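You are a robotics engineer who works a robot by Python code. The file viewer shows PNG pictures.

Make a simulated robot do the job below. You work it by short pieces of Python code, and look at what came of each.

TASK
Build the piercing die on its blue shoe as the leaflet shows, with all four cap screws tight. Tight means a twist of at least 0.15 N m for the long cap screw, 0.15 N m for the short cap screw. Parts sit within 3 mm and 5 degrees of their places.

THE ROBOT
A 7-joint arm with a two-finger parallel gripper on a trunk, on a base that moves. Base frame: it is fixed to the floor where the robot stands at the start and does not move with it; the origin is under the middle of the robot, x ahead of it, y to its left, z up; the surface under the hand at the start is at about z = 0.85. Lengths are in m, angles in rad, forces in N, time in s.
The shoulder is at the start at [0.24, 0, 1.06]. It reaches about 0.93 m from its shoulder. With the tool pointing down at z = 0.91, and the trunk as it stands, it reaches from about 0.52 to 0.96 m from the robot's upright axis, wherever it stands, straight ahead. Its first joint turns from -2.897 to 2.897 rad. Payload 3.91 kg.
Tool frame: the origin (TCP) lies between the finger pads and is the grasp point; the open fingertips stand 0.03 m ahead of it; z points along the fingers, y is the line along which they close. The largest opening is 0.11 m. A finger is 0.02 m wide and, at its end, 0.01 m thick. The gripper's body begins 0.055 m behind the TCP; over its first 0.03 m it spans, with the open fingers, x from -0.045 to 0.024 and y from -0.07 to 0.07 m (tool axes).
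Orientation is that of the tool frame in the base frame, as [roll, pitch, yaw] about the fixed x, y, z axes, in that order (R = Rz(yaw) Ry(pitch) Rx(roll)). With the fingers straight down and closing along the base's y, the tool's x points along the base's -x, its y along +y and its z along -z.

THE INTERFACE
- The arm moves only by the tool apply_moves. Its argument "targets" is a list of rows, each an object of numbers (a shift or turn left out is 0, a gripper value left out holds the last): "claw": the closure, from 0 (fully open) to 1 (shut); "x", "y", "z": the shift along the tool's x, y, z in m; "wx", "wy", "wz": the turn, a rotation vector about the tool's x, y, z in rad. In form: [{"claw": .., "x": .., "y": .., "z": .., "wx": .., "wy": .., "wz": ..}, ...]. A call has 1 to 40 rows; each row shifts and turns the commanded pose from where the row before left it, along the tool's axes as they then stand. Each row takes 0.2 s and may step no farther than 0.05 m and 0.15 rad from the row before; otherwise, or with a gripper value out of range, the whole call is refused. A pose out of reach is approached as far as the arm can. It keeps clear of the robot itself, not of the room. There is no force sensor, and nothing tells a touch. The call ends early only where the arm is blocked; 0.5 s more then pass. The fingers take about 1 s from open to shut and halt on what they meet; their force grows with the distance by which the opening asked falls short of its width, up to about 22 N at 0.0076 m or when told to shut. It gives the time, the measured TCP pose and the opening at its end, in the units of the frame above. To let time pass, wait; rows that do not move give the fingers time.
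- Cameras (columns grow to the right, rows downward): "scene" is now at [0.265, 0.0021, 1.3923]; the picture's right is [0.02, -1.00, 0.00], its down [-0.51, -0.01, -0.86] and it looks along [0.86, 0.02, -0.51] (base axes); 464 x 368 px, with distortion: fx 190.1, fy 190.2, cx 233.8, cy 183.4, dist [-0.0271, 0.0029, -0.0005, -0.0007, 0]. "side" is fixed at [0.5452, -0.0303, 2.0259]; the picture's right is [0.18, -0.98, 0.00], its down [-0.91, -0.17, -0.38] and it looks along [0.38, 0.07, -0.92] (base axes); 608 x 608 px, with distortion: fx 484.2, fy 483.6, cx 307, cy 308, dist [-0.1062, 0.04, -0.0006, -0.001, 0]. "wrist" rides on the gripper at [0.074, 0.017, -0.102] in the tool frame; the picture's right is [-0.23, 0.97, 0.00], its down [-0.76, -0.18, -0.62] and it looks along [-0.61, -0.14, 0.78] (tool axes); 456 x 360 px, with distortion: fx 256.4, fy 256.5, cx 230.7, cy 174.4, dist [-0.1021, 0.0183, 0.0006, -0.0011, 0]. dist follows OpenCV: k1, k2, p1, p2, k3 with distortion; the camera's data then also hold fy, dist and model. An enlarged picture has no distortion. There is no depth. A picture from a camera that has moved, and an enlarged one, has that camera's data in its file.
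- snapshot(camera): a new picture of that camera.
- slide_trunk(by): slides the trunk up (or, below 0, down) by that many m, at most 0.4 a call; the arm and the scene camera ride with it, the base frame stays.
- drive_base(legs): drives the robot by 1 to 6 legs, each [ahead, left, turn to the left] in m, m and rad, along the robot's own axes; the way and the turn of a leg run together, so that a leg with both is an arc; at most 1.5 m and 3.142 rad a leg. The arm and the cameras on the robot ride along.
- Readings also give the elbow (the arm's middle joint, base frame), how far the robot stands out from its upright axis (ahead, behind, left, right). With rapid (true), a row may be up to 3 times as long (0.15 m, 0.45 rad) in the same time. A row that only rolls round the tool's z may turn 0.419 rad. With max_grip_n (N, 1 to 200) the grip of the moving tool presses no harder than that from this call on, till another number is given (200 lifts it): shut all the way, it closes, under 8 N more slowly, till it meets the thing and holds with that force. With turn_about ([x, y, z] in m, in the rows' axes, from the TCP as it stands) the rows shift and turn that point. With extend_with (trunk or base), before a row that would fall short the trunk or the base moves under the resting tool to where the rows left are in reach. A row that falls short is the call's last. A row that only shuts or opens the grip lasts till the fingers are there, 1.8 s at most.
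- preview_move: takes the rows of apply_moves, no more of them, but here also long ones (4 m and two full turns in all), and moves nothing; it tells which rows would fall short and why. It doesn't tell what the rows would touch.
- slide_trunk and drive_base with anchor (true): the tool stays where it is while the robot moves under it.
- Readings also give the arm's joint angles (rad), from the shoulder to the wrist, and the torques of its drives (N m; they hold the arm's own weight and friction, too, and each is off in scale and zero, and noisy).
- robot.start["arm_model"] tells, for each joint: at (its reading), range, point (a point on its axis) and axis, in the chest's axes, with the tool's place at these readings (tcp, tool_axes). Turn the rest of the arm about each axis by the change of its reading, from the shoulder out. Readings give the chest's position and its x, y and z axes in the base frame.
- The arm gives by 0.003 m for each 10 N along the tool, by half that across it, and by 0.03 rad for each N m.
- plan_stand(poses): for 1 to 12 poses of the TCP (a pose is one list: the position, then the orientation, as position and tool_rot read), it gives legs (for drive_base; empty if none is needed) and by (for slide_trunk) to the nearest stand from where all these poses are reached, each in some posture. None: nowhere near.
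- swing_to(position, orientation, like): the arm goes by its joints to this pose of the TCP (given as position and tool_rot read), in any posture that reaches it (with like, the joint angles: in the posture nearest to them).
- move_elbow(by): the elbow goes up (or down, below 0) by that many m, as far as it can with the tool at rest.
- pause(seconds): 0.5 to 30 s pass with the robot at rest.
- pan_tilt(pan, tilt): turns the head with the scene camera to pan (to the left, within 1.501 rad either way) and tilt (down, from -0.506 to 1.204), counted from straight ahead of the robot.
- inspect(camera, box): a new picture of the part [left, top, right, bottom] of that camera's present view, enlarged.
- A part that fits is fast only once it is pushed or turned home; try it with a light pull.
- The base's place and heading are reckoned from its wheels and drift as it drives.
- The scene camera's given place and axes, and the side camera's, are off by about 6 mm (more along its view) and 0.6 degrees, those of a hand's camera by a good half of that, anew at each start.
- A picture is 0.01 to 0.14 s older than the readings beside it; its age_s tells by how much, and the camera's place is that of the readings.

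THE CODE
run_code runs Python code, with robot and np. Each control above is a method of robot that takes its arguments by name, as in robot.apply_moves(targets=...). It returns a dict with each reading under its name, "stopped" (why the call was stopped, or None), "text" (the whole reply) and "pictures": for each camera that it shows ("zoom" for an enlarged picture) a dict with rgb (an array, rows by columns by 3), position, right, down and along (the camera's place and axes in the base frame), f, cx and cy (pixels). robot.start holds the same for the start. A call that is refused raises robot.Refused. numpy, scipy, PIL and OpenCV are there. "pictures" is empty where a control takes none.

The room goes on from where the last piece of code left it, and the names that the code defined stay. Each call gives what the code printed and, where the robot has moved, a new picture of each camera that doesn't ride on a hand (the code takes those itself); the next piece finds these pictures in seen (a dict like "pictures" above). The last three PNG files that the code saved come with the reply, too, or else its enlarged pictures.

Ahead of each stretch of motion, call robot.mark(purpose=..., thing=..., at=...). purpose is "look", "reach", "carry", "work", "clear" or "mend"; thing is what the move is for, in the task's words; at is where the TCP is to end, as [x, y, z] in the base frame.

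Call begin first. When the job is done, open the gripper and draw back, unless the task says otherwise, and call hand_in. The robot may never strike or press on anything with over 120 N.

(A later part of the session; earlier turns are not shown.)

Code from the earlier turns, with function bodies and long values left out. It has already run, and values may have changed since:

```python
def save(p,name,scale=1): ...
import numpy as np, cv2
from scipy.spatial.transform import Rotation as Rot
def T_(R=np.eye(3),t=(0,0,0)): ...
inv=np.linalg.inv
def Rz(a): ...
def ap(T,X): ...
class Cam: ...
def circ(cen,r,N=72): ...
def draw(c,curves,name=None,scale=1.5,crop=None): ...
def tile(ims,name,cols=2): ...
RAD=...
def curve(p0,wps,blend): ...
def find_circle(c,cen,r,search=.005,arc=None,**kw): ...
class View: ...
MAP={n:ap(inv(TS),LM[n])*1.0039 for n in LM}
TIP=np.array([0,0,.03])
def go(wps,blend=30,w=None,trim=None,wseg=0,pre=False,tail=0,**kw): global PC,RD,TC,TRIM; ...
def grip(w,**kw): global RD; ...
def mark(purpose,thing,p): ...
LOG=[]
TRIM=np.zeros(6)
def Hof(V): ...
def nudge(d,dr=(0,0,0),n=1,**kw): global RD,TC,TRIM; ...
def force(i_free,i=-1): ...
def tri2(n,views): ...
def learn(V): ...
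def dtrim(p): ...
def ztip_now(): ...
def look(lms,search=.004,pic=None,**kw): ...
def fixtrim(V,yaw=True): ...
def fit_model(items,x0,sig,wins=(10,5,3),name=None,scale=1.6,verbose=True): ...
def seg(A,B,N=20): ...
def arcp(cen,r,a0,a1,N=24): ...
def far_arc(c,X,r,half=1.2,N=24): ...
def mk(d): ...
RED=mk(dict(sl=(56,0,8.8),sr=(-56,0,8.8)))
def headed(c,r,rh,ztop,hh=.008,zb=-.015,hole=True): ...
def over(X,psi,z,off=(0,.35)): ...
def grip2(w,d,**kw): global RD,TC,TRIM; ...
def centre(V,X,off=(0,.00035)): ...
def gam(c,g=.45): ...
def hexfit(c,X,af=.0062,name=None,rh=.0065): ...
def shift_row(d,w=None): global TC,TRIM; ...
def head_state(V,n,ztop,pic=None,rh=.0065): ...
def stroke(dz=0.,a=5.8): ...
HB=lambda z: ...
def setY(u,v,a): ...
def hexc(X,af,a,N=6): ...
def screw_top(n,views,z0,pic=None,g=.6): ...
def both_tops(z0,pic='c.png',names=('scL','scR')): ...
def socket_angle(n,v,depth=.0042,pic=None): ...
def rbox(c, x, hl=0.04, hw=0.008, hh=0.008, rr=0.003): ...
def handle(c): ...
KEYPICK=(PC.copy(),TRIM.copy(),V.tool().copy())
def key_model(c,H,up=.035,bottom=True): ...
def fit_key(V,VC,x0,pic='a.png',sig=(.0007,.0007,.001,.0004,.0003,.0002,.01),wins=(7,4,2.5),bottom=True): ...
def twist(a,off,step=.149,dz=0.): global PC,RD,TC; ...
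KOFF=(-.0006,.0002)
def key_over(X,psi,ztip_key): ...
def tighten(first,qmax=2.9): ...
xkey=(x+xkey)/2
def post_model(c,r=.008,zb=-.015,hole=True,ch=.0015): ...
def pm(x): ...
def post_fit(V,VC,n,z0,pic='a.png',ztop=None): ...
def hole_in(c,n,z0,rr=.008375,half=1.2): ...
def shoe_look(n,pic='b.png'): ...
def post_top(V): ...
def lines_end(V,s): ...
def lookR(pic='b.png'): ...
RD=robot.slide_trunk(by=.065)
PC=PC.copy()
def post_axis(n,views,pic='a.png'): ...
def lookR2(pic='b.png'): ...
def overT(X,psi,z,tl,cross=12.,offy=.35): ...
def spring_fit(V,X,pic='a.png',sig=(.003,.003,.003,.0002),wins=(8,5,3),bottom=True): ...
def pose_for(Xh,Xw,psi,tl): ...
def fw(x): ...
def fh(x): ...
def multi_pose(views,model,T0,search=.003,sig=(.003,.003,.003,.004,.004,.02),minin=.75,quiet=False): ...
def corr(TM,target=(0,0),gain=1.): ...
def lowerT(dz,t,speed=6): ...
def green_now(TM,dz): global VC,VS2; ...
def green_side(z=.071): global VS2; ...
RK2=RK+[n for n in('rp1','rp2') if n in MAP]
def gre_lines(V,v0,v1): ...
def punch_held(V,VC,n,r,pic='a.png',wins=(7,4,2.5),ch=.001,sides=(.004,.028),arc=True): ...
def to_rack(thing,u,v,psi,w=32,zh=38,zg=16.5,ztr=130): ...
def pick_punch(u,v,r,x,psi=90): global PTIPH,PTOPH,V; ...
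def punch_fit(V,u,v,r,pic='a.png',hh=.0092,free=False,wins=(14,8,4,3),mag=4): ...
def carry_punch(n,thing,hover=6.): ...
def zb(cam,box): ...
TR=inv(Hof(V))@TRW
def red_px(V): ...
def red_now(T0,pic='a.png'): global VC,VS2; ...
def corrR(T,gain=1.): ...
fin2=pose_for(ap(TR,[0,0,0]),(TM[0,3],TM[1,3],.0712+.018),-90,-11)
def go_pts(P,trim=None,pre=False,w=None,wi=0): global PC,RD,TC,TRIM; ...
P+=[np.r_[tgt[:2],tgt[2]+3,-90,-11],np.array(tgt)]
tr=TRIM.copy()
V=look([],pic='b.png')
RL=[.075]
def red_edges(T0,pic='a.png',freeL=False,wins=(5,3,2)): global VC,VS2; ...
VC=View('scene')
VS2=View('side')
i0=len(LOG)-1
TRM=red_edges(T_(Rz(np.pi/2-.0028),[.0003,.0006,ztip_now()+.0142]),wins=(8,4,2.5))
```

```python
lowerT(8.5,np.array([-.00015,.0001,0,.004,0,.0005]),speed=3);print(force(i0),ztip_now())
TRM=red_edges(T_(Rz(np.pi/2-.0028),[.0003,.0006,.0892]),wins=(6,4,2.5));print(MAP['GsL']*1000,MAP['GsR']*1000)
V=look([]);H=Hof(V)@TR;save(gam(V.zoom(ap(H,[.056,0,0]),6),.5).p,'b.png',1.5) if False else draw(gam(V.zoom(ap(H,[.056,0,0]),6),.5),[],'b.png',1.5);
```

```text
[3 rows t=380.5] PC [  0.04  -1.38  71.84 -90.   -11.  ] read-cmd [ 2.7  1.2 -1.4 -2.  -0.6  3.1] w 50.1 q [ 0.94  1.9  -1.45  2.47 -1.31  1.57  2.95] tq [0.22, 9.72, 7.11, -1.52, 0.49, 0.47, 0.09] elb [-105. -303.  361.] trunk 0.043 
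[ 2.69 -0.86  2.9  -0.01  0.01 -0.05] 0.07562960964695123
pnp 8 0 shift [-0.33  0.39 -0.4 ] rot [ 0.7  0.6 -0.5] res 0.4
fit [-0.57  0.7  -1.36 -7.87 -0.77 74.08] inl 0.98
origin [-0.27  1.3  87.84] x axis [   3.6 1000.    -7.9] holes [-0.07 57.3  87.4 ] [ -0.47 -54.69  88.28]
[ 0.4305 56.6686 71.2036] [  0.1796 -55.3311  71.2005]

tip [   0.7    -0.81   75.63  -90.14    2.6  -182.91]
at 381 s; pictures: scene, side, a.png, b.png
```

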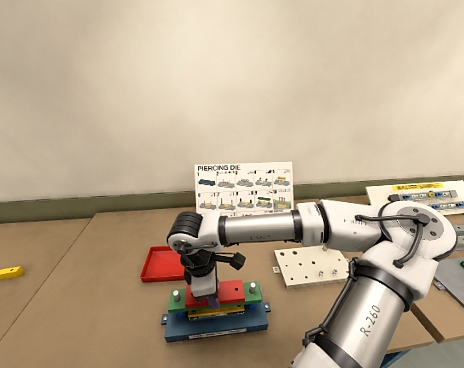

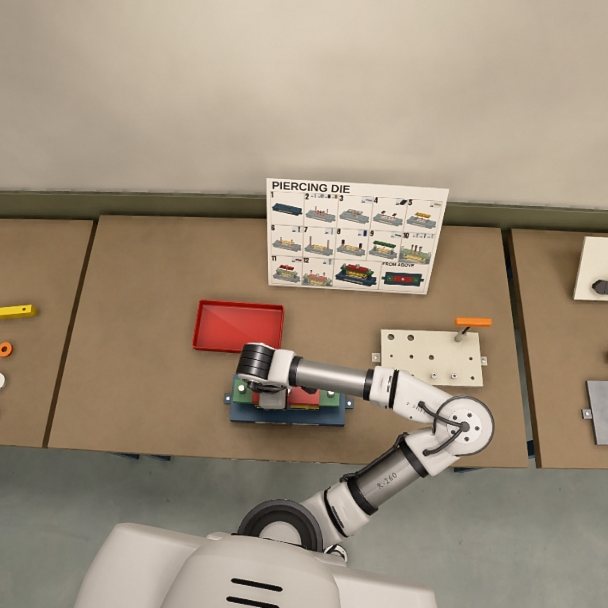

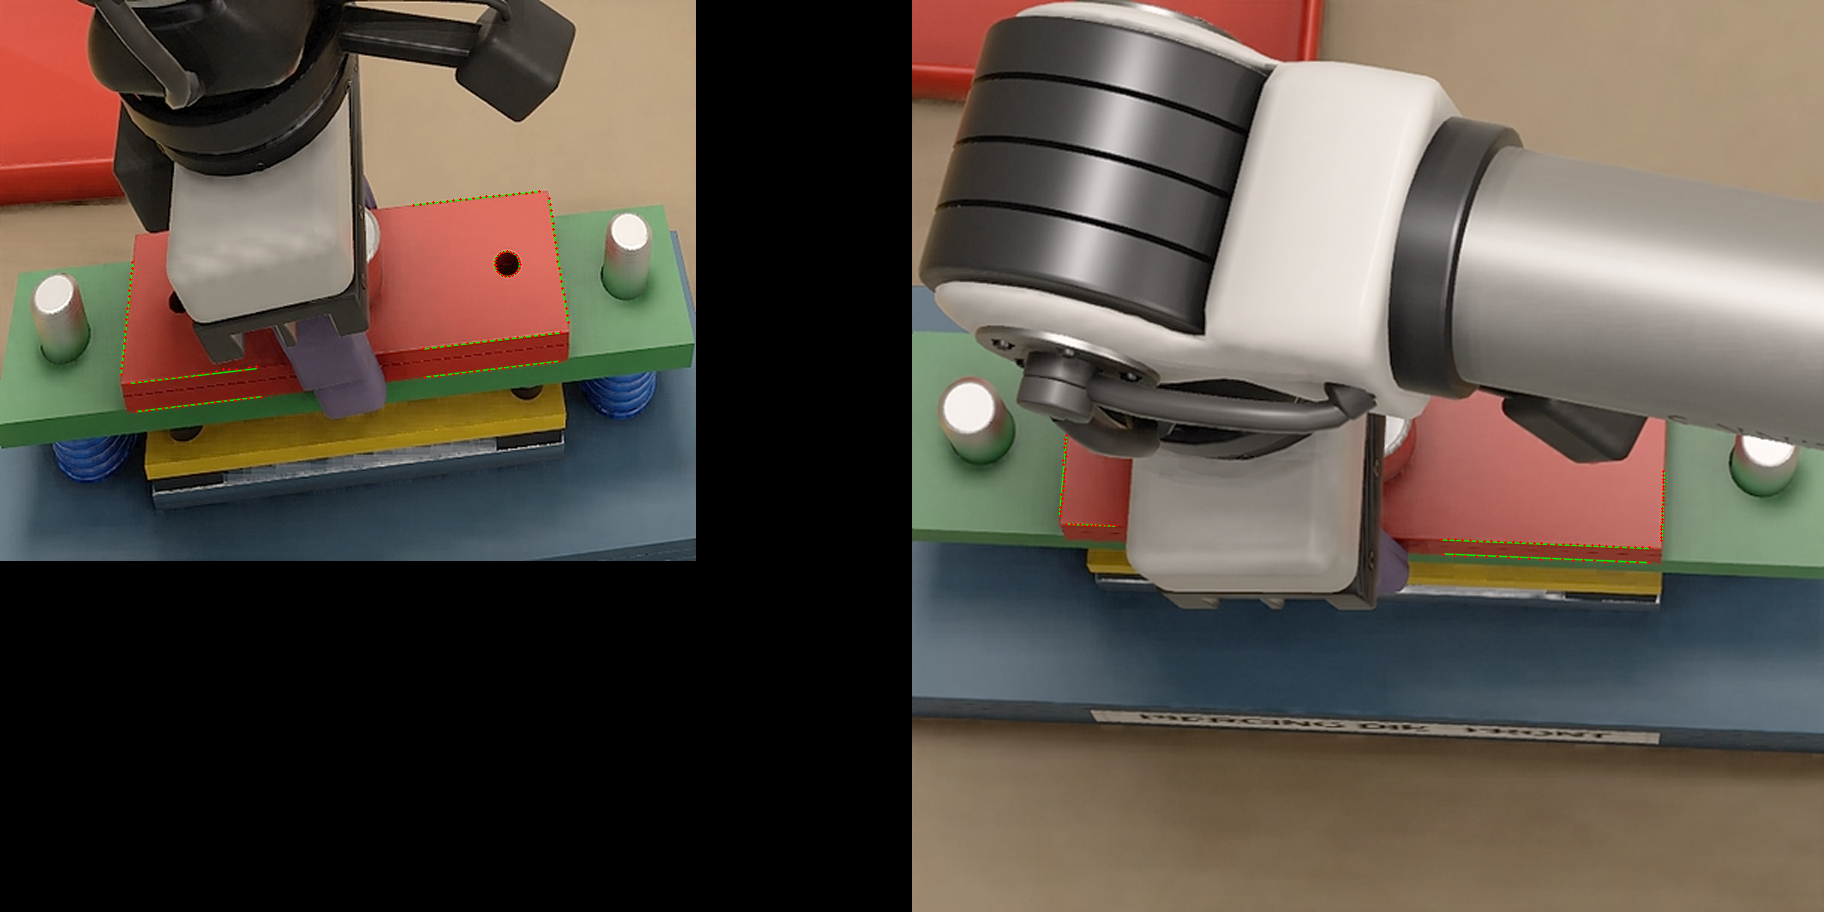

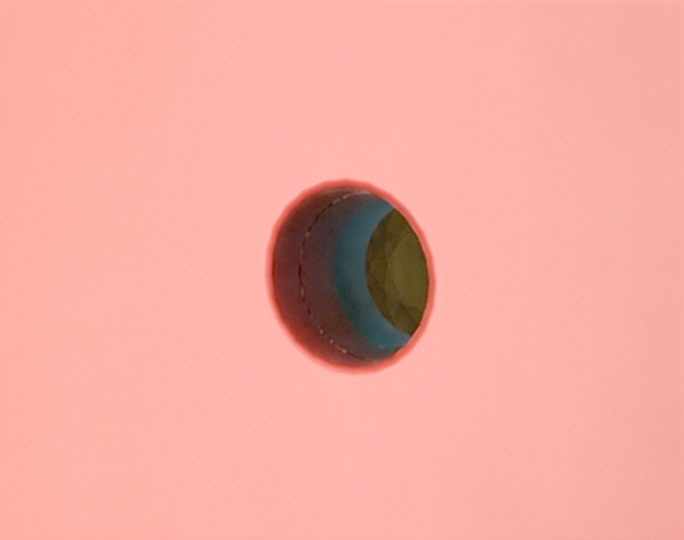

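```python
def red_vs_green(pic='a.png'):
    global VS2,VC
    VS2=View('side');cs=gam(VS2.zoom([-.005,0,.08],6),.7)
    def TT(x,z): return T_(Rz(np.pi/2+x[2]),[x[0],x[1],z])
    def fs(x):
        L=.074;S=lambda a,b,N=20:ap(TT(x,.0892),seg(a,b,N));return [S([L,.005,0],[L,.023,0]),S([-L,.004,0],[-L,.023,0]),S([-.02,.025,0],[-L+.003,.025,0],30),S([L-.014,.025,0],[L-.002,.025,0],12)]
    x=fit_model([(cs,fs)],[.0003,.0007,-.0022],[.002,.002,.01],wins=(4,2.5,2),name=pic,scale=1.5)
    c=VS2.zoom([-.005,0,.08],4.5)
    def fg(x):
        S=lambda a,b,N=20:ap(TT(x,.0712),seg(a,b,N));return [S([.118,-.02,0],[.118,.023,0]),S([-.118,.004,0],[-.118,.023,0]),S([-.08,.025,0],[-.116,.025,0]),S([.08,.025,0],[.116,.025,0])]
    g=fit_model([(gam(c,.7),fg)],[.0003,.0007,-.0022],[.002,.002,.01],wins=(4,2.5,2))
    print('red-green',np.round((x-g)*1000,2));return x,g
xr,xg=red_vs_green()
VC=View('scene');VC.see(['ptL','ptR','k3','k4'],.002,minin=.85);VC.pnp()
f=find_circle(VC.zoom([0,-.056,.089],6),[0,-.055,.0892],.0044,.002);print('head: right hole',f['c']*1000,f['inl'])
# the green hole's rim seen through the red hole from the wrist
Hh=Hof(V)@TR;c=Cam(gam(V.zoom(ap(Hh,[.056,0,0]),6),.5).p,inv(Hh)@V.T);c.rgb=gam(V.cams[-1],.5).rgb
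ft=find_circle(c,[.056,0,0],.0044,.002);print(ft['c']*1000,ft['r'])
x=fit_model([(c,lambda x:[far_arc(c,[x[0],x[1],-.018],x[2],.9)])],[.056,0,.00415],[.001,.001,.0001],wins=(10,5,3),name='b.png',scale=2)
```

```text
fit [-0.4   1.45 -1.15] inl 1.0
fit [ 0.21  0.76 -2.23] inl 1.0
red-green [-0.61  0.69  1.08]
ptL: d=[0.22 0.15] D=12.40 in=1.00 | ptR: d=[ 0.23 -0.04] D=12.51 in=0.99 | k3: d=[0.01 0.12] D=9.12 in=1.00 | k4: d=[0.04 0.13] D=9.15 in=1.00 | 
pnp 4 0 shift [-0.25  0.24 -0.37] rot [ 0.5  0.3 -0.4] res 0.24
head: right hole [ -1.0715 -54.8822  89.2   ] 1.0
[56.1788  0.0501  0.    ] 0.004423244214772864
fit [56.19 -0.02  4.16] inl 0.92
at 381 s; pictures: a.png, b.png
```

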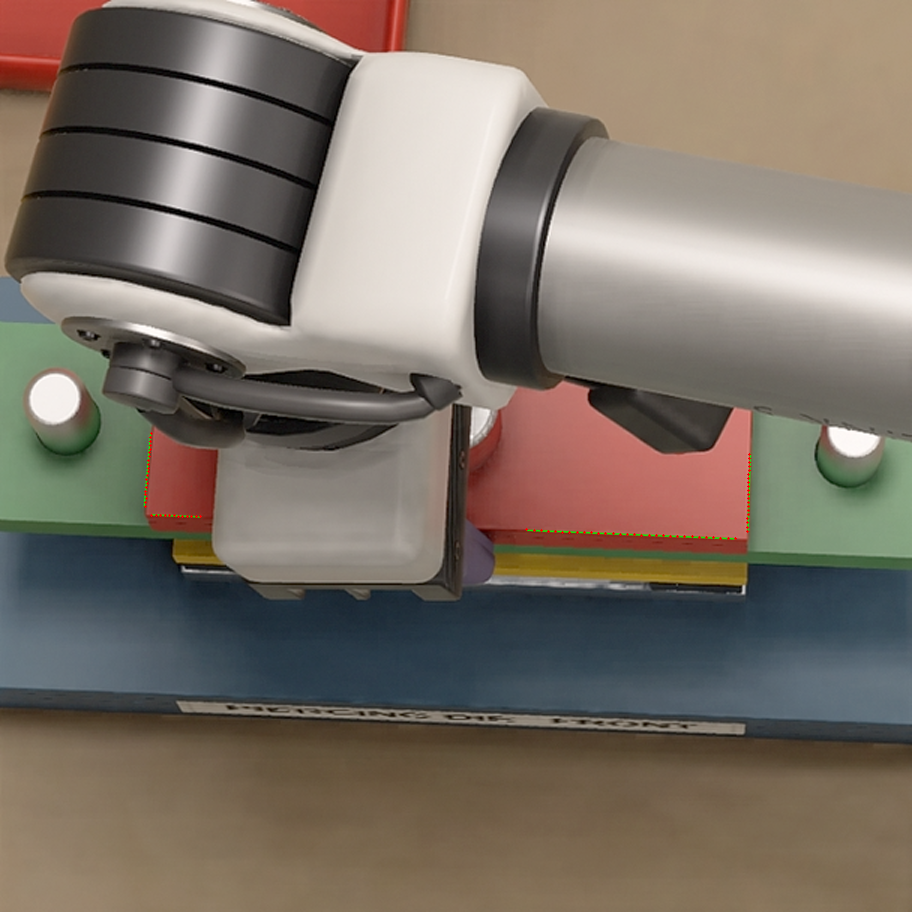

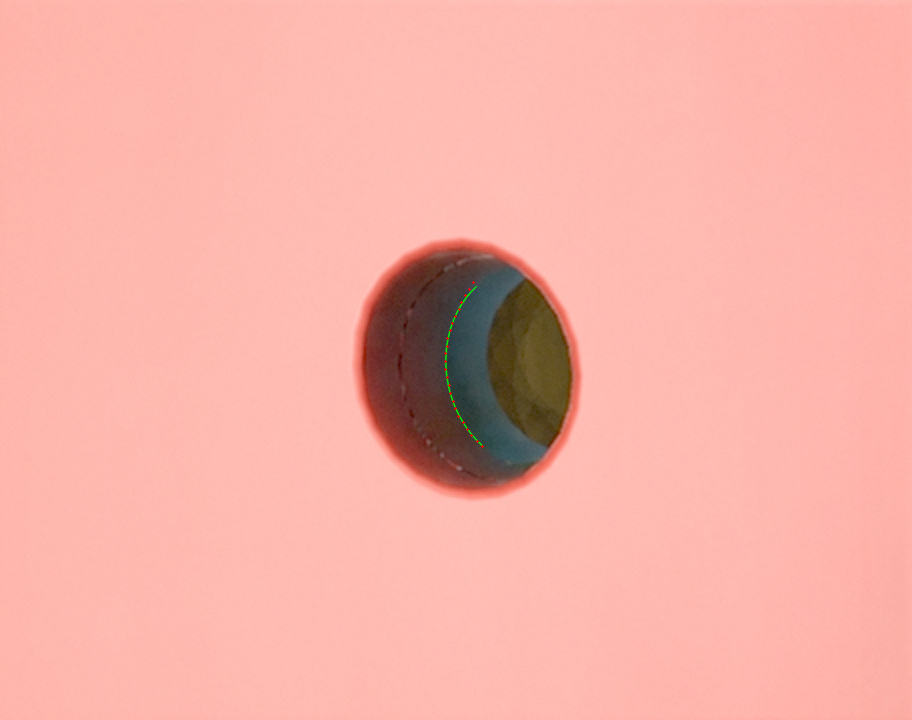

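```python
def thru(V,pic='b.png'):
    Hh=Hof(V)@TR;g=gam(V.zoom(ap(Hh,[.056,0,0]),6),.5);c=Cam(g.p,inv(Hh)@V.T);c.rgb=g.rgb
    ft=find_circle(c,[.056,0,0],.0044,.002)
    x=fit_model([(c,lambda x:[far_arc(c,[x[0],x[1],-.034],x[2],1.05,40)])],[.0565,.0003,.00415],[.001,.001,.00003],wins=(14,7,3),name=pic,scale=2)
    print('green-red in plate axes',np.round((x[:2]-ft['c'][:2])*1000,2),'cam',np.round(c.T[:3,3]*1000,1));return x[:2]-ft['c'][:2]
thru(V)
```

```text
fit [56.78  0.72  4.15] inl 1.0
green-red in plate axes [0.59 0.68] cam [ 50.6 -22.1 125.4]
at 381 s; pictures: b.png
```

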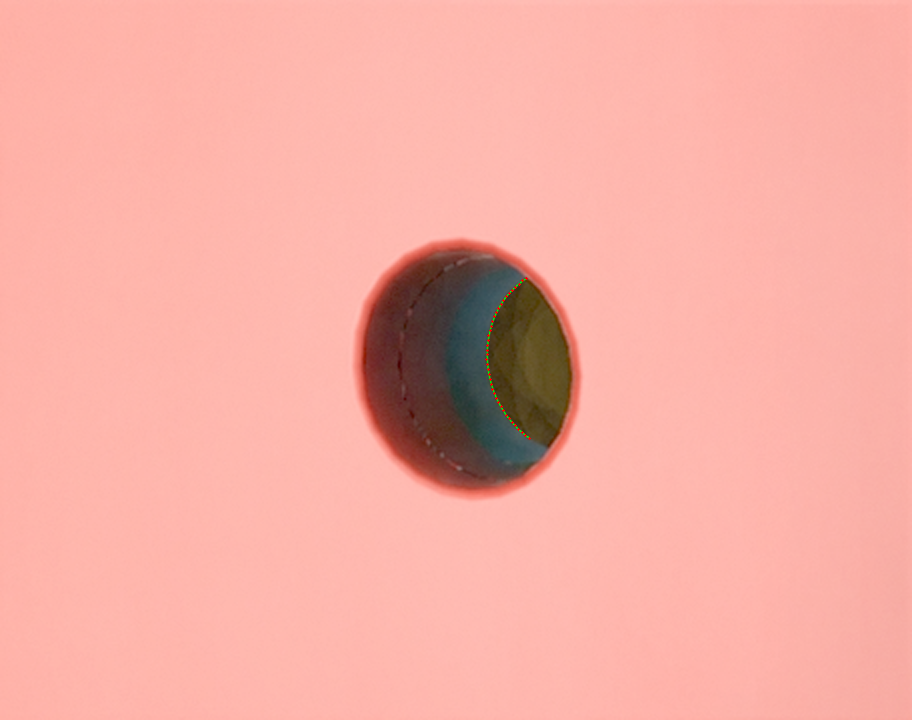

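```python
mark('work','red plate',fin2)
nudge([.0008,-.0007,.0006],n=1);print(force(i0),ztip_now())
xr,xg=red_vs_green();V=look([]);thru(V)
```

```text
[1 rows t=381.2] PC [  0.04  -1.38  71.84 -90.   -11.  ] read-cmd [ 3.  -0.5 -1.6 -2.   1.6  4.7] w 50.1 q [ 0.94  1.9  -1.45  2.47 -1.31  1.57  2.94] tq [0.15, 9.75, 6.72, -2.63, -0.26, 0.83, 0.19] elb [-107. -300.  359.] trunk 0.043 
[-0.42  0.85  4.31  0.08 -0.03  0.05] 0.07602964186720822
fit [ 0.31  0.52 -0.34] inl 1.0
fit [ 0.25  0.75 -2.26] inl 1.0
red-green [ 0.05 -0.23  1.92]

tip [   0.77   -0.78   75.85  -90.02    1.82 -184.01]
fit [55.84  0.01  4.15] inl 1.0
green-red in plate axes [-0.34 -0.03] cam [ 50.6 -22.1 125.4]
at 381 s; pictures: scene, side, a.png, b.png
```

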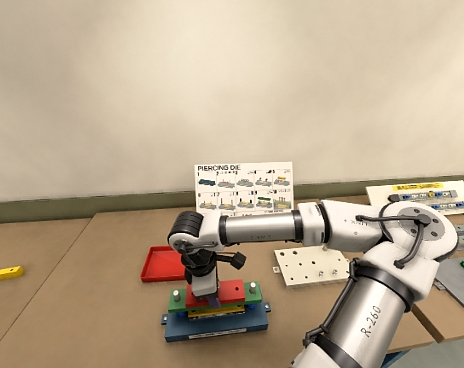

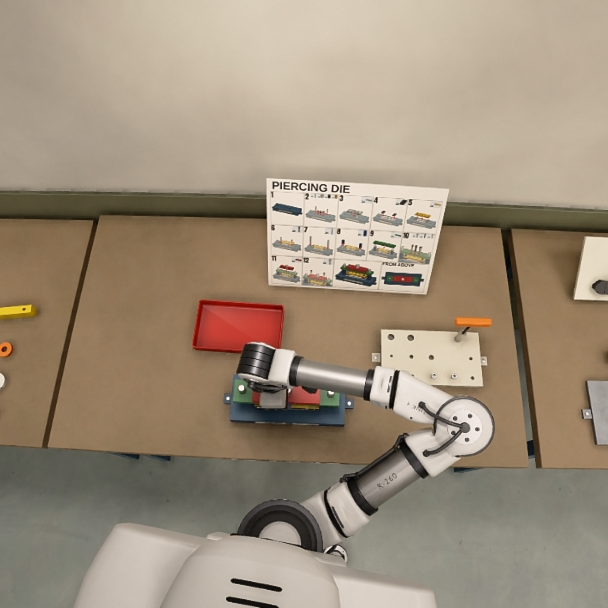

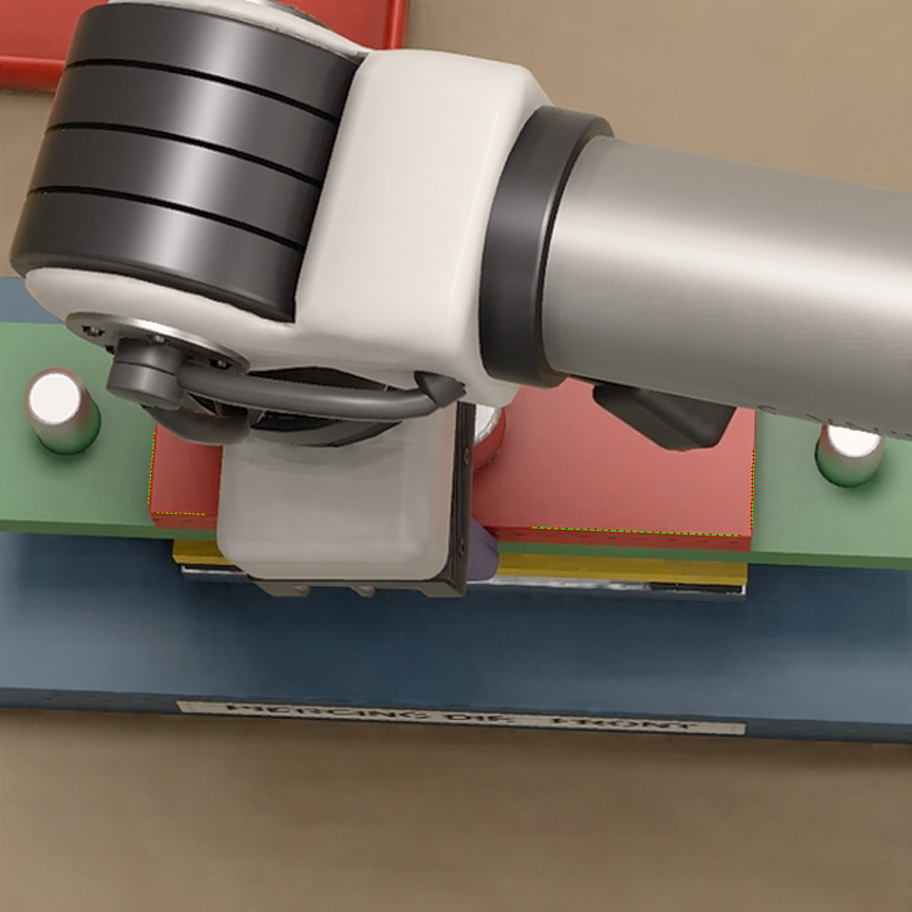

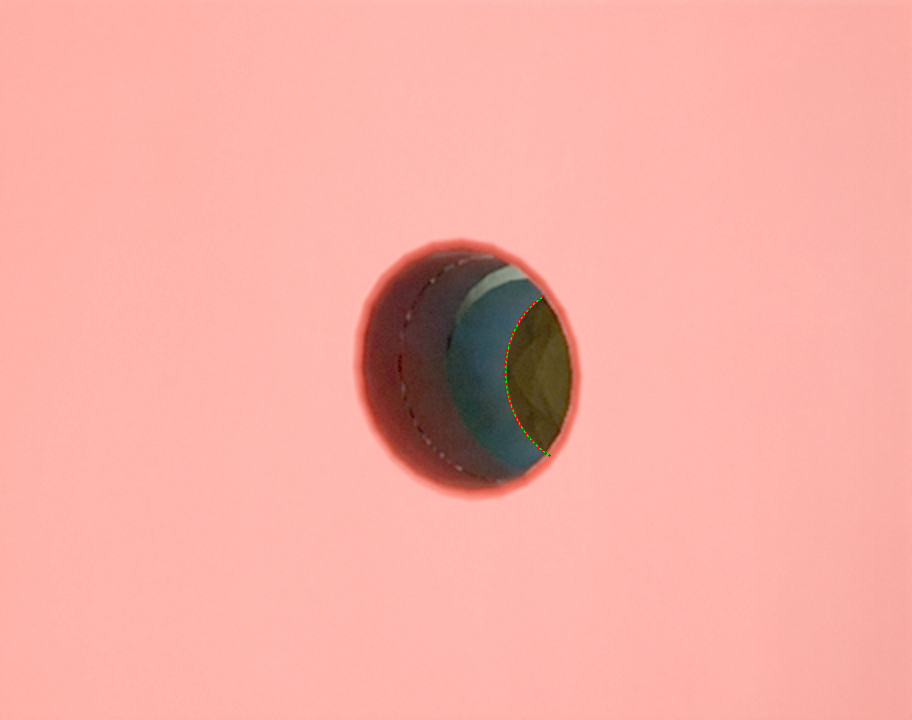

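```python
for i,L in enumerate(LOG):
    if 120<L[5]<246: print(i,L[5],np.round(L[0],1),'z',round(ap(L[4],TIP)[2]*1000,1),'q7',round(L[2][6],2),'tq',np.round(L[3],1)[[1,2,6]])
print(xkey,KOFF,KEYPICK)
```

```text
65 122.2 [-11.9  61.1  81.  245.    0. ] z 81.7 q7 -2.82 tq [8.5 6.  0.1]
66 123.3 [-11.9  61.1  59.5 245.    0. ] z 59.9 q7 -2.82 tq [8.6 5.5 0.1]
67 124.4 [-11.9  61.1  39.5 245.    0. ] z 40.3 q7 -2.8 tq [8.8 4.7 0.1]
68 124.8 [-11.9  61.1  36.5 245.    0. ] z 40.3 q7 -2.8 tq [8.  3.1 0.1]
69 128.2 [-11.9  61.1  36.5 -87.3   0. ] z 38.0 q7 2.94 tq [8.6 4.  0.1]
70 132.6 [-11.9  61.1  36.5 245.    0. ] z 37.1 q7 -2.75 tq [9.3 5.6 0.1]
71 136.6 [-11.9  61.1  36.5 -87.3   0. ] z 36.8 q7 2.92 tq [8.4 7.  0.2]
72 140.9 [-11.9  61.1  36.5 245.    0. ] z 37.1 q7 -2.76 tq [9.8 5.9 0.2]
73 145.0 [-11.9  61.1  36.5 -87.3   0. ] z 36.7 q7 2.94 tq [8.7 6.3 0.1]
74 149.1 [-11.9  61.1  36.5 245.    0. ] z 37.6 q7 -2.75 tq [9.1 6.  0. ]
75 153.4 [-11.9  61.1  36.5 -87.3   0. ] z 36.3 q7 2.93 tq [ 8.8  7.3 -0. ]
76 154.9 [-11.9  61.1  36.5 -87.3   0. ] z 37.0 q7 2.92 tq [8.1 5.3 0.1]
77 158.7 [ 120. -450.   42.    0.    0.] z 42.6 q7 -0.12 tq [15.3  7.7  0.2]
78 159.8 [ 120.  -450.2   11.     0.     0. ] z 11.3 q7 -0.12 tq [15.1  7.8  0.2]
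79 160.7 [ 120.  -450.2   11.     0.     0. ] z 12.2 q7 -0.12 tq [15.5  7.8  0.1]
80 168.5 [-11.9 -60.5  81.  220.    0. ] z 80.6 q7 -2.74 tq [9.2 5.9 0. ]
81 169.6 [-11.9 -60.5  60.  220.    0. ] z 59.8 q7 -2.74 tq [9.3 5.9 0.1]
82 170.7 [-11.9 -60.5  36.8 220.    0. ] z 39.6 q7 -2.73 tq [8.4 3.9 0. ]
83 174.0 [ -11.9  -60.5   36.8 -106.6    0. ] z 36.9 q7 2.87 tq [8.  4.3 0.1]
84 178.3 [-11.9 -60.5  36.8 222.9   0. ] z 37.2 q7 -2.77 tq [9.1 5.4 0. ]
85 182.9 [ -11.9  -60.5   36.8 -106.6    0. ] z 37.0 q7 2.85 tq [ 8.9  7.4 -0. ]
86 187.5 [-11.9 -60.5  36.8 222.9   0. ] z 37.8 q7 -2.77 tq [9.2 5.6 0.1]
87 191.6 [ -11.9  -60.5   36.8 -106.6    0. ] z 36.9 q7 2.86 tq [8.4 6.  0.1]
88 195.7 [-11.9 -60.5  36.8 222.9   0. ] z 37.1 q7 -2.78 tq [9.7 5.5 0.1]
89 199.9 [ -11.9  -60.5   36.8 -106.6    0. ] z 36.0 q7 2.87 tq [8.8 5.8 0.2]
90 200.6 [ -11.9  -60.5   36.8 -106.6    0. ] z 37.2 q7 2.87 tq [8.2 5.4 0. ]
91 203.9 [ 170. -420.  132.  -90.    0.] z 133.7 q7 1.44 tq [15.6  6.8  0. ]
92 204.8 [ 169.8 -420.1   98.   -90.     0. ] z 97.4 q7 1.47 tq [15.7  7.1  0.1]
93 205.6 [ 169.8 -420.1   98.   -90.     0. ] z 98.2 q7 1.46 tq [16.   7.1  0.1]
94 212.7 [-11.5 -60.9 184.  108.    0. ] z 183.3 q7 -0.85 tq [8.5 5.3 0.1]
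95 213.4 [-11.5 -60.9 171.9 108.    0. ] z 169.4 q7 -0.84 tq [8.7 5.6 0.1]
96 214.3 [-11.5 -60.9 164.9 108.    0. ] z 163.7 q7 -0.84 tq [8.3 4.9 0.1]
97 215.1 [-11.3 -60.9 164.8  91.4   0. ] z 163.8 q7 -0.6 tq [8.6 4.6 0.1]
98 215.9 [-11.1 -61.  164.8  74.8   0. ] z 163.7 q7 -0.35 tq [8.  4.7 0.1]
99 216.6 [-11.  -61.1 164.7  58.2   0. ] z 163.6 q7 -0.06 tq [8.1 4.3 0.1]
100 217.3 [-10.9 -61.3 164.7  41.5   0. ] z 163.6 q7 0.24 tq [8.3 4.8 0.2]
101 218.2 [-10.9 -61.5 164.6  24.9   0. ] z 163.5 q7 0.52 tq [7.7 4.2 0. ]
102 219.1 [-10.9 -61.7 164.5   8.3   0. ] z 163.5 q7 0.8 tq [8.3 5.5 0.1]
103 219.8 [-10.9 -61.8 164.5  -8.3   0. ] z 162.7 q7 1.1 tq [7.8 4.6 0.1]
104 220.7 [-11.  -62.  164.4 -24.9   0. ] z 162.7 q7 1.38 tq [8.6 4.8 0.3]
105 221.3 [-11.1 -62.  164.4 -29.5   0. ] z 162.7 q7 1.49 tq [8.6 4.7 0.4]
106 222.0 [-11.1 -62.  164.4 -34.1   0. ] z 162.7 q7 1.55 tq [8.3 4.4 0.5]
107 228.1 [-11.6  61.9 174.5  90.    0. ] z 171.8 q7 -0.12 tq [8.8 5.7 0.1]
108 228.6 [-11.6  61.9 174.5  90.    0. ] z 171.1 q7 -0.12 tq [9.2 5.7 0.1]
109 229.5 [-11.6  61.9 166.4  90.    0. ] z 164.6 q7 -0.12 tq [8.6 5.  0. ]
110 232.0 [-11.3  61.  166.1  -3.4   0. ] z 163.6 q7 1.44 tq [8.5 5.2 0.1]
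111 232.6 [-11.3  60.9 166.1 -11.9   0. ] z 163.4 q7 1.58 tq [8.1 5.1 0.1]
112 233.3 [-11.3  60.9 166.1 -20.4   0. ] z 163.4 q7 1.75 tq [8.5 5.4 0.2]
113 233.8 [-11.4  60.8 166.1 -28.8   0. ] z 163.5 q7 1.86 tq [8.7 5.4 0.3]
114 234.5 [-11.5  60.8 166.1 -34.    0. ] z 163.5 q7 1.98 tq [8.8 5.7 0.4]
115 235.2 [-11.5  60.7 166.1 -39.1   0. ] z 163.5 q7 2.05 tq [8.7 5.1 0.4]
116 239.9 [ 170.8 -421.2  169.4  -90.     0. ] z 169.7 q7 1.4 tq [16.3  6.7  0.1]
117 240.4 [ 170.8 -421.2  169.4  -90.     0. ] z 164.6 q7 1.42 tq [16.   6.8  0. ]
118 240.8 [ 170.8 -421.2  169.4  -90.     0. ] z 164.3 q7 1.42 tq [15.7  6.5  0. ]
119 241.6 [ 170.8 -421.2  164.7  -90.     0. ] z 160.2 q7 1.42 tq [15.8  6.7  0.1]
120 243.0 [ 170.8 -421.2  102.   -90.     0. ] z 97.4 q7 1.47 tq [15.5  6.6  0.1]
121 243.7 [ 170.8 -421.2  102.   -90.     0. ] z 97.3 q7 1.47 tq [16.1  7.1  0.1]
[-0.0002  0.0003 -0.1285 -0.0005  0.0002  0.0058 -0.0008] (-0.0006, 0.0002) (array([ 169.7823, -420.0534,   98.    ,  -90.    ,    0.    ]), array([-0.0029,  0.001 ,  0.001 ,  0.    ,  0.    ,  0.0017]), array([[ 0.0039, -1.    ,  0.0033,  0.1695],
       [-1.    , -0.0039,  0.0004, -0.4208],
       [-0.0004, -0.0033, -1.    ,  0.1276],
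       [ 0.    ,  0.    ,  0.    ,  1.    ]]))
at 381 s; pictures: none, as the robot has not moved
```

```python
mark('clear','red plate',(0,0,140,-90,-11))
nudge([0,0,-.0014],n=1)
grip(64)
tgt=over((70,-350),90,18)
wps=[(PC[0],PC[1],150,-90,-11,35),(48,-230,145,45,0),(tgt[0],tgt[1],65,90,0),tgt+(22,)]
P,sg=curve(PC,wps,[25,70,36]);print(np.round(P))
mark('reach','short cap screw',over((70,-350),90,-3))
go(wps,blend=[25,70,36],w=28,wseg=2,trim=dtrim(tgt))
V=look(RK2,minin=.8,pic='b.png')
c=V.zoom([.07,-.35,-.003],5)
x=fit_model([(c,headed(c,.004,.0065,.003))],[.0701,-.35,0,0,0],[.002,.002,.0004,.0004,.0003],wins=(14,8,4,3),name='a.png',scale=2)
VC=View('scene');VS2=View('side');VC.see(['ptL','ptR','k3','k4'],.002,minin=.85);VC.pnp()
TRM=multi_pose([VC,VS2],RED,T_(Rz(np.pi/2),[.0003,.0005,.0892]));print(ap(TRM,[.056,0,0])*1000,ap(TRM,[-.056,0,0])*1000)
```

```text
[1 rows t=381.5] PC [  0.04  -1.38  71.84 -90.   -11.  ] read-cmd [ 3.  -0.6 -0.2 -2.  -0.6  3.1] w 50.1 q [ 0.94  1.9  -1.45  2.46 -1.31  1.57  2.94] tq [-0.26, 9.03, 6.02, -2.39, -0.29, 0.46, 0.09] elb [-107. -300.  359.] trunk 0.043 
[1 rows t=382.5] PC [  0.04  -1.38  71.84 -90.   -11.  ] read-cmd [ 2.2  0.7 -3.7 -2.  -0.6  3.1] w 64.1 q [ 0.94  1.89 -1.46  2.47 -1.32  1.57  2.95] tq [0.14, 9.02, 5.82, -1.74, 0.05, 0.27, 0.09] elb [-104. -302.  360.] trunk 0.043 
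[[   0.   -1.   85.  -90.  -11.]
 [   0.   -1.  115.  -90.  -11.]
 [   1.   -4.  138.  -89.  -11.]
 [   2.  -10.  146.  -85.  -11.]
 [   3.  -17.  149.  -81.  -10.]
 [   5.  -24.  149.  -77.  -10.]
 [   6.  -32.  149.  -72.  -10.]
 [   9.  -45.  149.  -64.   -9.]
 [  12.  -59.  149.  -56.   -8.]
 [  15.  -73.  148.  -47.   -8.]
 [  18.  -87.  148.  -39.   -7.]
 [  21. -101.  148.  -31.   -6.]
 [  24. -115.  148.  -23.   -6.]
 [  27. -129.  147.  -14.   -5.]
 [  30. -143.  147.   -6.   -4.]
 [  33. -157.  147.    2.   -3.]
 [  36. -172.  146.   10.   -3.]
 [  39. -186.  145.   19.   -2.]
 [  42. -201.  142.   27.   -2.]
 [  45. -217.  139.   35.   -1.]
 [  48. -234.  134.   43.   -1.]
 [  52. -252.  127.   52.   -0.]
 [  56. -271.  117.   60.   -0.]
 [  60. -292.  104.   68.    0.]
 [  64. -314.   89.   76.    0.]
 [  67. -329.   78.   82.    0.]
 [  69. -344.   58.   88.    0.]
 [  70. -350.   31.   90.    0.]
 [  70. -350.   18.   90.    0.]]
[29 rows t=388.7] PC [  70.35 -350.     18.     90.      0.  ] read-cmd [ 5.  -0.8 -2.4 -1.   0.6  0.7] w 27.8 q [ 1.51  1.56 -1.54  1.83 -1.57  1.6  -1.4 ] tq [-0.29, 12.55, 7.99, -0.38, 0.05, -0.07, 0.07] elb [-289. -379.  243.] trunk 0.043 
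k1 FAIL (np.float64(0.57), np.float64(9.1)) | k2: d=[0.11 0.11] D=9.05 in=1.00 | k4: d=[ 0.34 -0.57] D=9.21 in=1.00 | redN FAIL (np.float64(0.63), np.float64(8.7)) | 
pnp 2 0 shift [-0.23  0.68  0.73] rot [-0.  0. -0.] res 0.02
tip [  71.31 -349.63   18.6    89.88   -2.52   -1.55]
fit [  70.24 -349.73    0.06    0.     -0.56] inl 0.8
ptL: d=[0.26 0.04] D=12.47 in=1.00 | ptR: d=[ 0.27 -0.13] D=12.46 in=1.00 | k3: d=[-0.01  0.03] D=9.14 in=1.00 | k4: d=[0.02 0.01] D=9.14 in=1.00 | 
pnp 4 0 shift [-0.33  0.29 -0.39] rot [ 0.6  0.2 -0.5] res 0.26
['sc:sl', 'sc:sr', 'si:sl', 'si:sr'] res 0.25 origin [ 0.12  0.18 88.66] x axis [  -0.1 1000.     0.2] y axis [-1000.     -0.1    -0. ]
[ 0.1095 56.1766 88.669 ] [  0.125  -55.8234  88.6414]
at 389 s; pictures: scene, side, b.png, a.png
```

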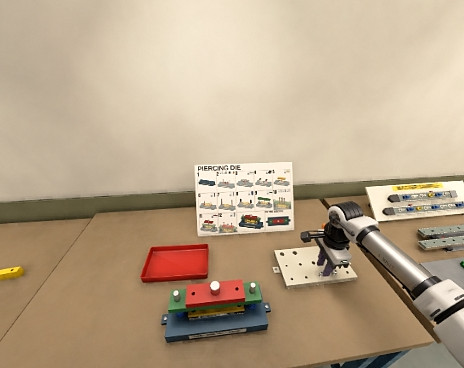

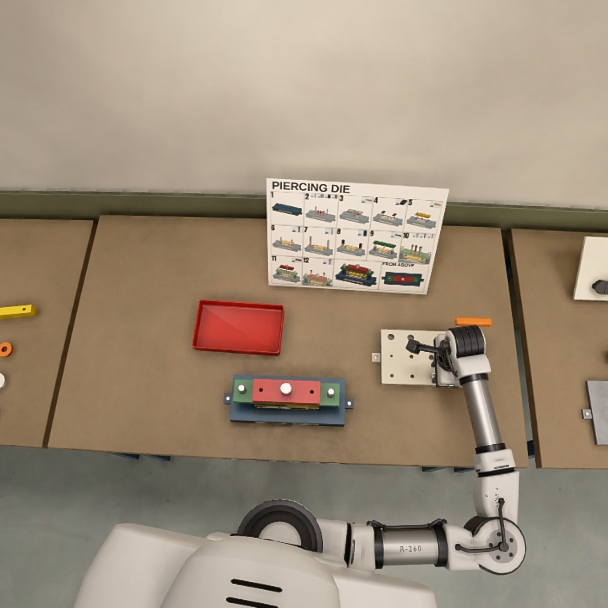

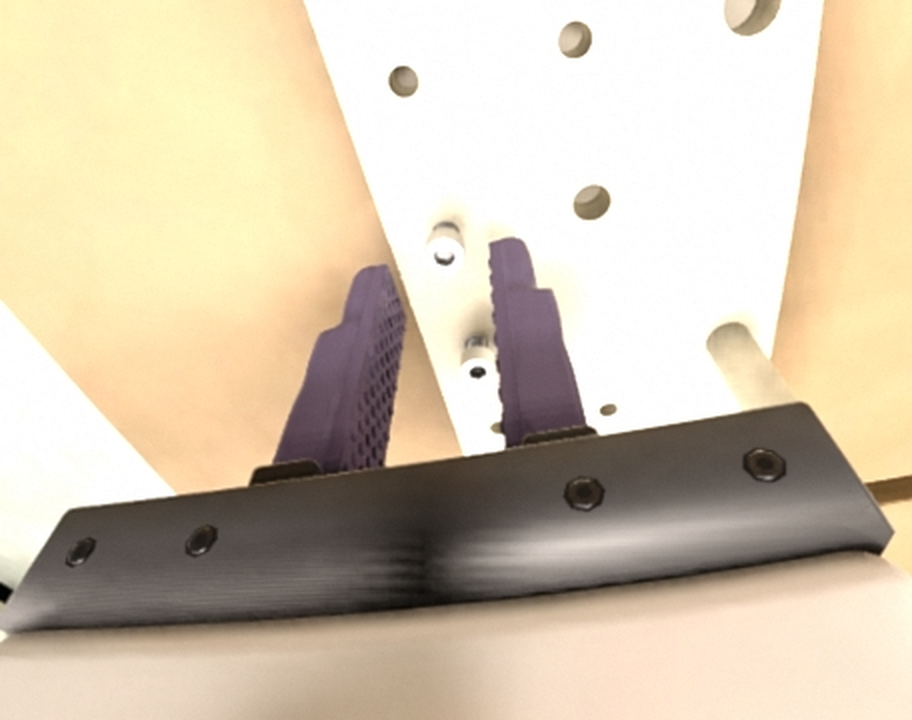

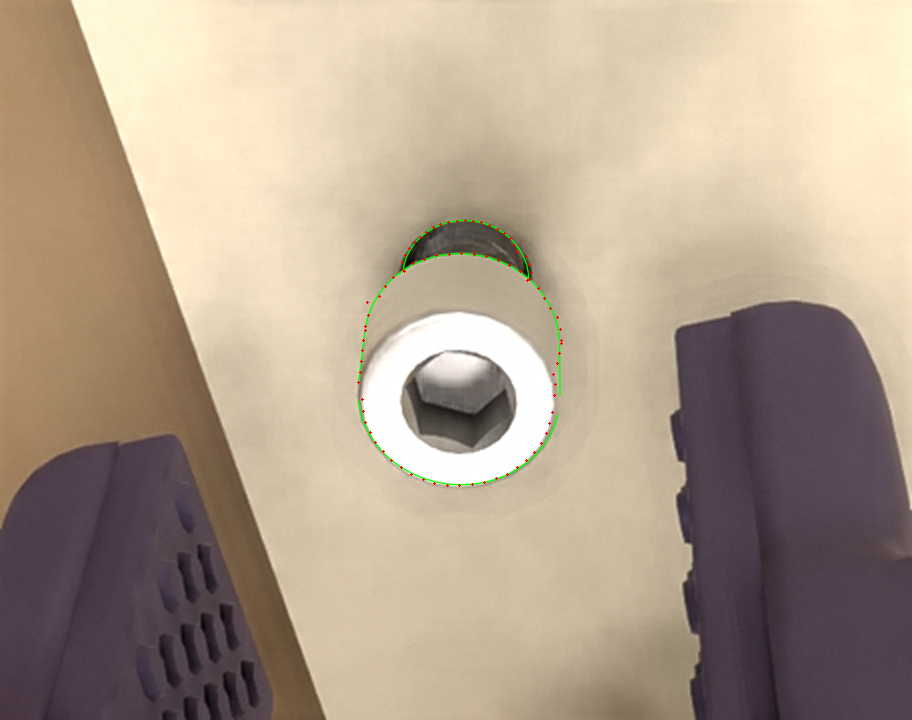

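```python
def rect_fit(v,L,z,segs,mag,pic=None):
    c=gam(v.zoom([0,0,z],mag),.7)
    def f(x):
        T=T_(Rz(np.pi/2+x[2]),[x[0],x[1],z]);out=[]
        for s in(1,-1):
            out.append(ap(T,seg([s*L,-.022,0],[s*L,.022,0],24)))
            for y in(-.025,.025): out.append(ap(T,seg([s*segs[0],y,0],[s*segs[1],y,0],24)))
        return out
    return fit_model([(c,f)],[.0002,.0005,0],[.002,.002,.01],wins=(4,2.5,2),name=pic,scale=1.6)
xr=rect_fit(VS2,.074,.0892,(.02,.071),6,'a.png');xg=rect_fit(VS2,.118,.0712,(.08,.116),4.5);print((xr-xg)*1000)
for s,n in((1,'RL_'),(-1,'RR_')):
    f=find_circle(VS2.zoom([0,.056*s,.0892],6),[0,.056*s,.0892],.0044,.002);print(f['c']*1000,f['r'],f['inl']);MAP[n]=f['c'];RAD[n]=.0044
VC=View('scene');VC.see(['k3','k4','rp1','rp2'],.002,minin=.85);VC.pnp()
for n in('RL_','RR_','ptL','ptR'): tri2(n,[VC,VS2]) if False else None
xr2=rect_fit(VC,.074,.0892,(.02,.071),5);xg2=rect_fit(VC,.118,.0712,(.08,.116),3.6);print((xr2-xg2)*1000)
```

```text
fit [ 0.1   0.37 -0.02] inl 0.82
fit [ 0.32  0.75 -2.08] inl 1.0
[-0.2212 -0.3767  2.0622]
[ 0.014  56.1942 89.2   ] 0.0044486624241308744 1.0
[ -0.0059 -55.837   89.2   ] 0.004462799516782291 1.0
k3: d=[ 0.04 -0.01] D=9.14 in=1.00 | k4: d=[0.03 0.01] D=9.12 in=1.00 | rp1: d=[0.15 0.09] D=17.08 in=1.00 | rp2: d=[0.16 0.11] D=17.14 in=1.00 | 
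pnp 4 0 shift [ 0.26 -0.05 -0.31] rot [-0.1  0.3  0.2] res 0.18
fit [ 0.14 -0.07 -0.6 ] inl 1.0
fit [ 0.36  0.54 -2.48] inl 0.97
[-0.2203 -0.6053  1.8813]
at 389 s; pictures: a.png
```

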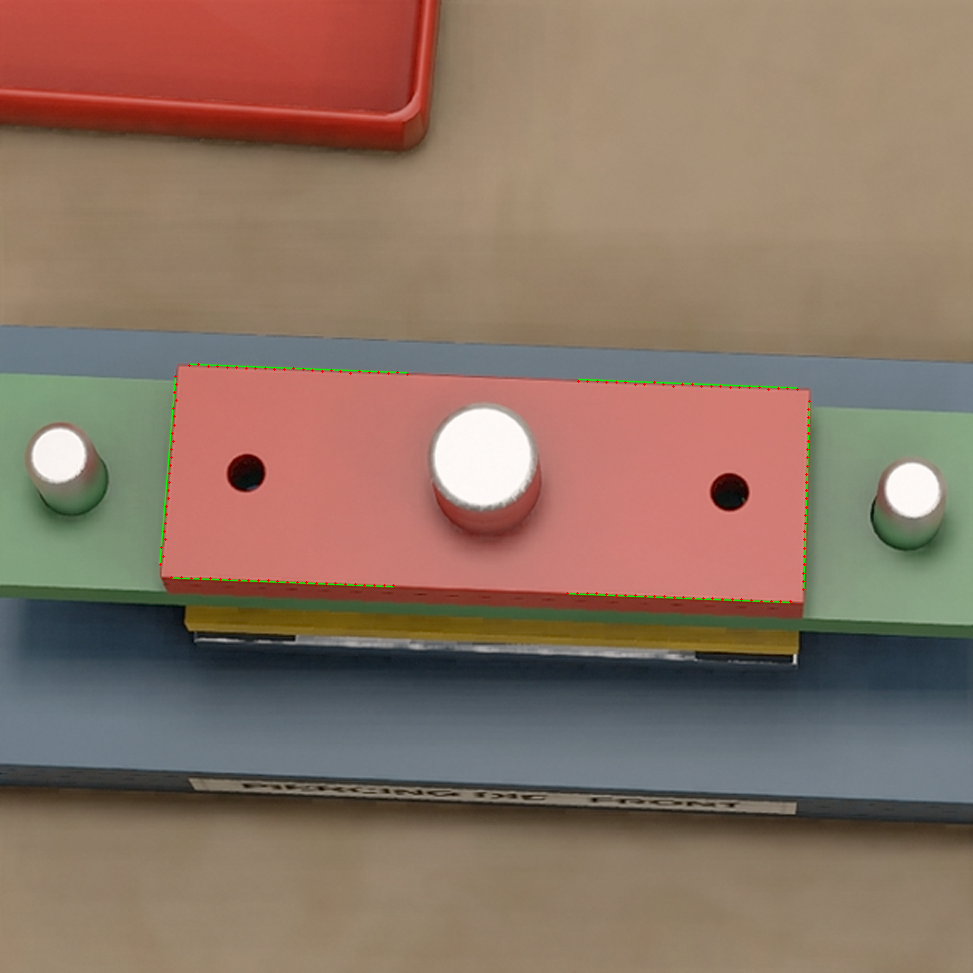

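```python
def sc_fit(V,u,v,pic=None):
    c=V.zoom([u,v,-.003],5)
    return fit_model([(c,headed(c,.004,.0065,.0028))],[u,v,0,0,0],[.002,.002,.0003,.0003,.0001],wins=(14,8,4,3),name=pic,scale=2)
def pick_screw(u,v,x,psi=90):
    global V,STOPH,STIPH
    learn(V)
    go([over(((x[0]+x[2])*1000,(x[1]+x[3])*1000),psi,-3.0)+(10,)],trim=fixtrim(V),early=True)
    V=look(RK2,minin=.8,quiet=True);x=sc_fit(V,u,v)
    d=centre(V,[x[0]+x[2],x[1]+x[3],0]);print(d*1000);assert np.linalg.norm(d)<.003
    grip2(0,d)
    V=look(RK2,minin=.8,quiet=True);x=sc_fit(V,u,v,'c.png')
    H=Hof(V);A=np.array([x[0]+x[2],x[1]+x[3],.0028+x[4]]);B=np.array([x[0],x[1],-.031])
    STOPH=ap(inv(H),A);STIPH=ap(inv(H),B);print(STOPH*1000,STIPH*1000)
    assert abs(RD['gripper_width']-.0125)<.0012
for n,(u,v) in dict(rh1=(.12,-.25),rh2=(.12,-.30),rh3=(.12,-.35)).items():
    r0=dict(rh1=.0036,rh2=.0051,rh3=.0066)[n];f=find_circle(VS2.zoom([u,v,-.015],6),[u,v,-.015],r0,.002);print(n,f['c']*1000,f['r'],f['inl'])
    if f['inl']>.9 and np.linalg.norm(f['c'][:2]-[u,v])<.0005: MAP[n]=f['c'];RAD[n]=f['r']
    else: MAP[n]=np.array([u+.00012,v,-.015]);RAD[n]=r0
RK2=['k1','k2','k3','k4','rp1','rp2','rh1','rh2','rh3']
V.see(RK2,.003,minin=.8);V.pnp();x=sc_fit(V,.0701,-.35)
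pick_screw(.0701,-.35,x)
def carry_screw(n,psi,hover=4.5):
    X=MAP[n]*1000;tgt=over(X,psi,X[2]+hover-STIPH[2]*1000,off=STIPH[:2]*1000);p0=PC.copy()
    mark('carry','short cap screw',over(X,psi,96))
    wps=[(p0[0],p0[1],p0[2]+22,p0[3],0,8),(p0[0]-6,p0[1]+25,140,p0[3]+22,0),(tgt[0],tgt[1],165,psi,0),tgt+(20,)]
    go(wps,blend=[4,60,34])
carry_screw('RR_',221)
V=look([],pic='b.png');VC=View('scene');VC.see(['k3','k4','rp1','rp2','RL_','ptL'],.002,minin=.85);VC.pnp()
X=MAP['RR_'];tile([draw(v.zoom(X+[0,0,.012],m),[circ(ap(Hof(V),STIPH),.004)],scale=1.6) for v,m in((V,3),(VC,6))],'a.png')
```

```text
rh1 [ 120.1523 -249.9982  -15.    ] 0.003617467034154707 1.0
rh2 [ 120.2528 -299.9042  -15.    ] 0.005084064909415203 1.0
rh3 [ 120.2261 -350.011   -15.    ] 0.006593411810360316 0.975
k1 FAIL (np.float64(0.57), np.float64(9.2)) | k2: d=[-0.  0.] D=9.09 in=1.00 | k4: d=[ 0. -0.] D=9.25 in=1.00 | rh2: d=[ 0.04 -0.04] D=10.21 in=1.00 | rh3: d=[0.04 0.02] D=13.23 in=1.00 | 
pnp 4 0 shift [-0.27  0.74  0.68] rot [-0.3  0.2  0. ] res 0.53
fit [  70.22 -349.72    0.14    0.14   -0.01] inl 0.82
[3 rows t=389.6] PC [  70.71 -349.58   -3.     90.      0.  ] read-cmd [ 4.1 -0.3 -1.5 -1.   0.6 -1.3] w 27.8 q [ 1.51  1.54 -1.58  1.83 -1.61  1.57 -1.4 ] tq [0.31, 12.62, 8.14, 0.06, 0.03, -0.05, 0.1] elb [-290. -379.  233.] trunk 0.043 
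pnp 3 0 shift [ 0.04 -0.16  0.72] rot [-0.1 -0.3  0.2] res 0.42
tip [  71.51 -349.66   -4.49   89.82   -1.33   -3.38]
fit [  70.27 -349.65    0.09    0.15   -0.01] inl 0.82
[-0.7931  0.1558  0.    ]
[2 rows t=390.8] PC [  70.71 -349.58   -3.     90.      0.  ] read-cmd [ 3.7 -0.  -1.8 -1.   1.6  3.7] w 11.8 q [ 1.52  1.54 -1.58  1.84 -1.61  1.57 -1.4 ] tq [-0.01, 12.63, 8.13, -0.18, 0.06, 0.0, 0.08] elb [-290. -377.  230.] trunk 0.043 
pnp 3 0 shift [ 0.99  2.   -0.51] rot [ 0.6 -0.3 -0.1] res 0.36
tip [  69.86 -349.32   -4.38   90.15   -1.66   -3.74]
fit [  70.16 -349.67   -0.94    0.06   -0.01] inl 0.71
[-0.3183  0.6471  7.1715] [ -0.2504  -0.3446 -26.6195]
[22 rows t=395.6] PC [  0.03 -56.26 120.32 221.     0.  ] read-cmd [ 3.1  0.2 -3.5 -1.2 -1.   4.5] w 11.8 q [ 1.23  1.68 -1.23  2.44 -1.24  1.71 -2.75] tq [0.29, 9.13, 5.69, -1.72, -0.01, -0.07, 0.11] elb [-189. -360.  297.] trunk 0.043 

tip [  -1.55  -55.96  117.76 -138.89    5.15   -3.16]
k3: d=[-0.12  0.04] D=9.14 in=1.00 | k4: d=[-0.1   0.04] D=9.14 in=1.00 | rp1: d=[-0.01  0.13] D=17.11 in=1.00 | rp2: d=[-0.02  0.15] D=17.10 in=1.00 | RL_: d=[-0.04 -0.12] D=8.81 in=1.00 | ptL: d=[0.19 0.06] D=12.44 in=1.00 | 
pnp 6 0 shift [-0.04  0.36 -0.1 ] rot [ 0.2  0.4 -0.5] res 0.44
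at 396 s; pictures: scene, side, c.png, b.png, a.png
```

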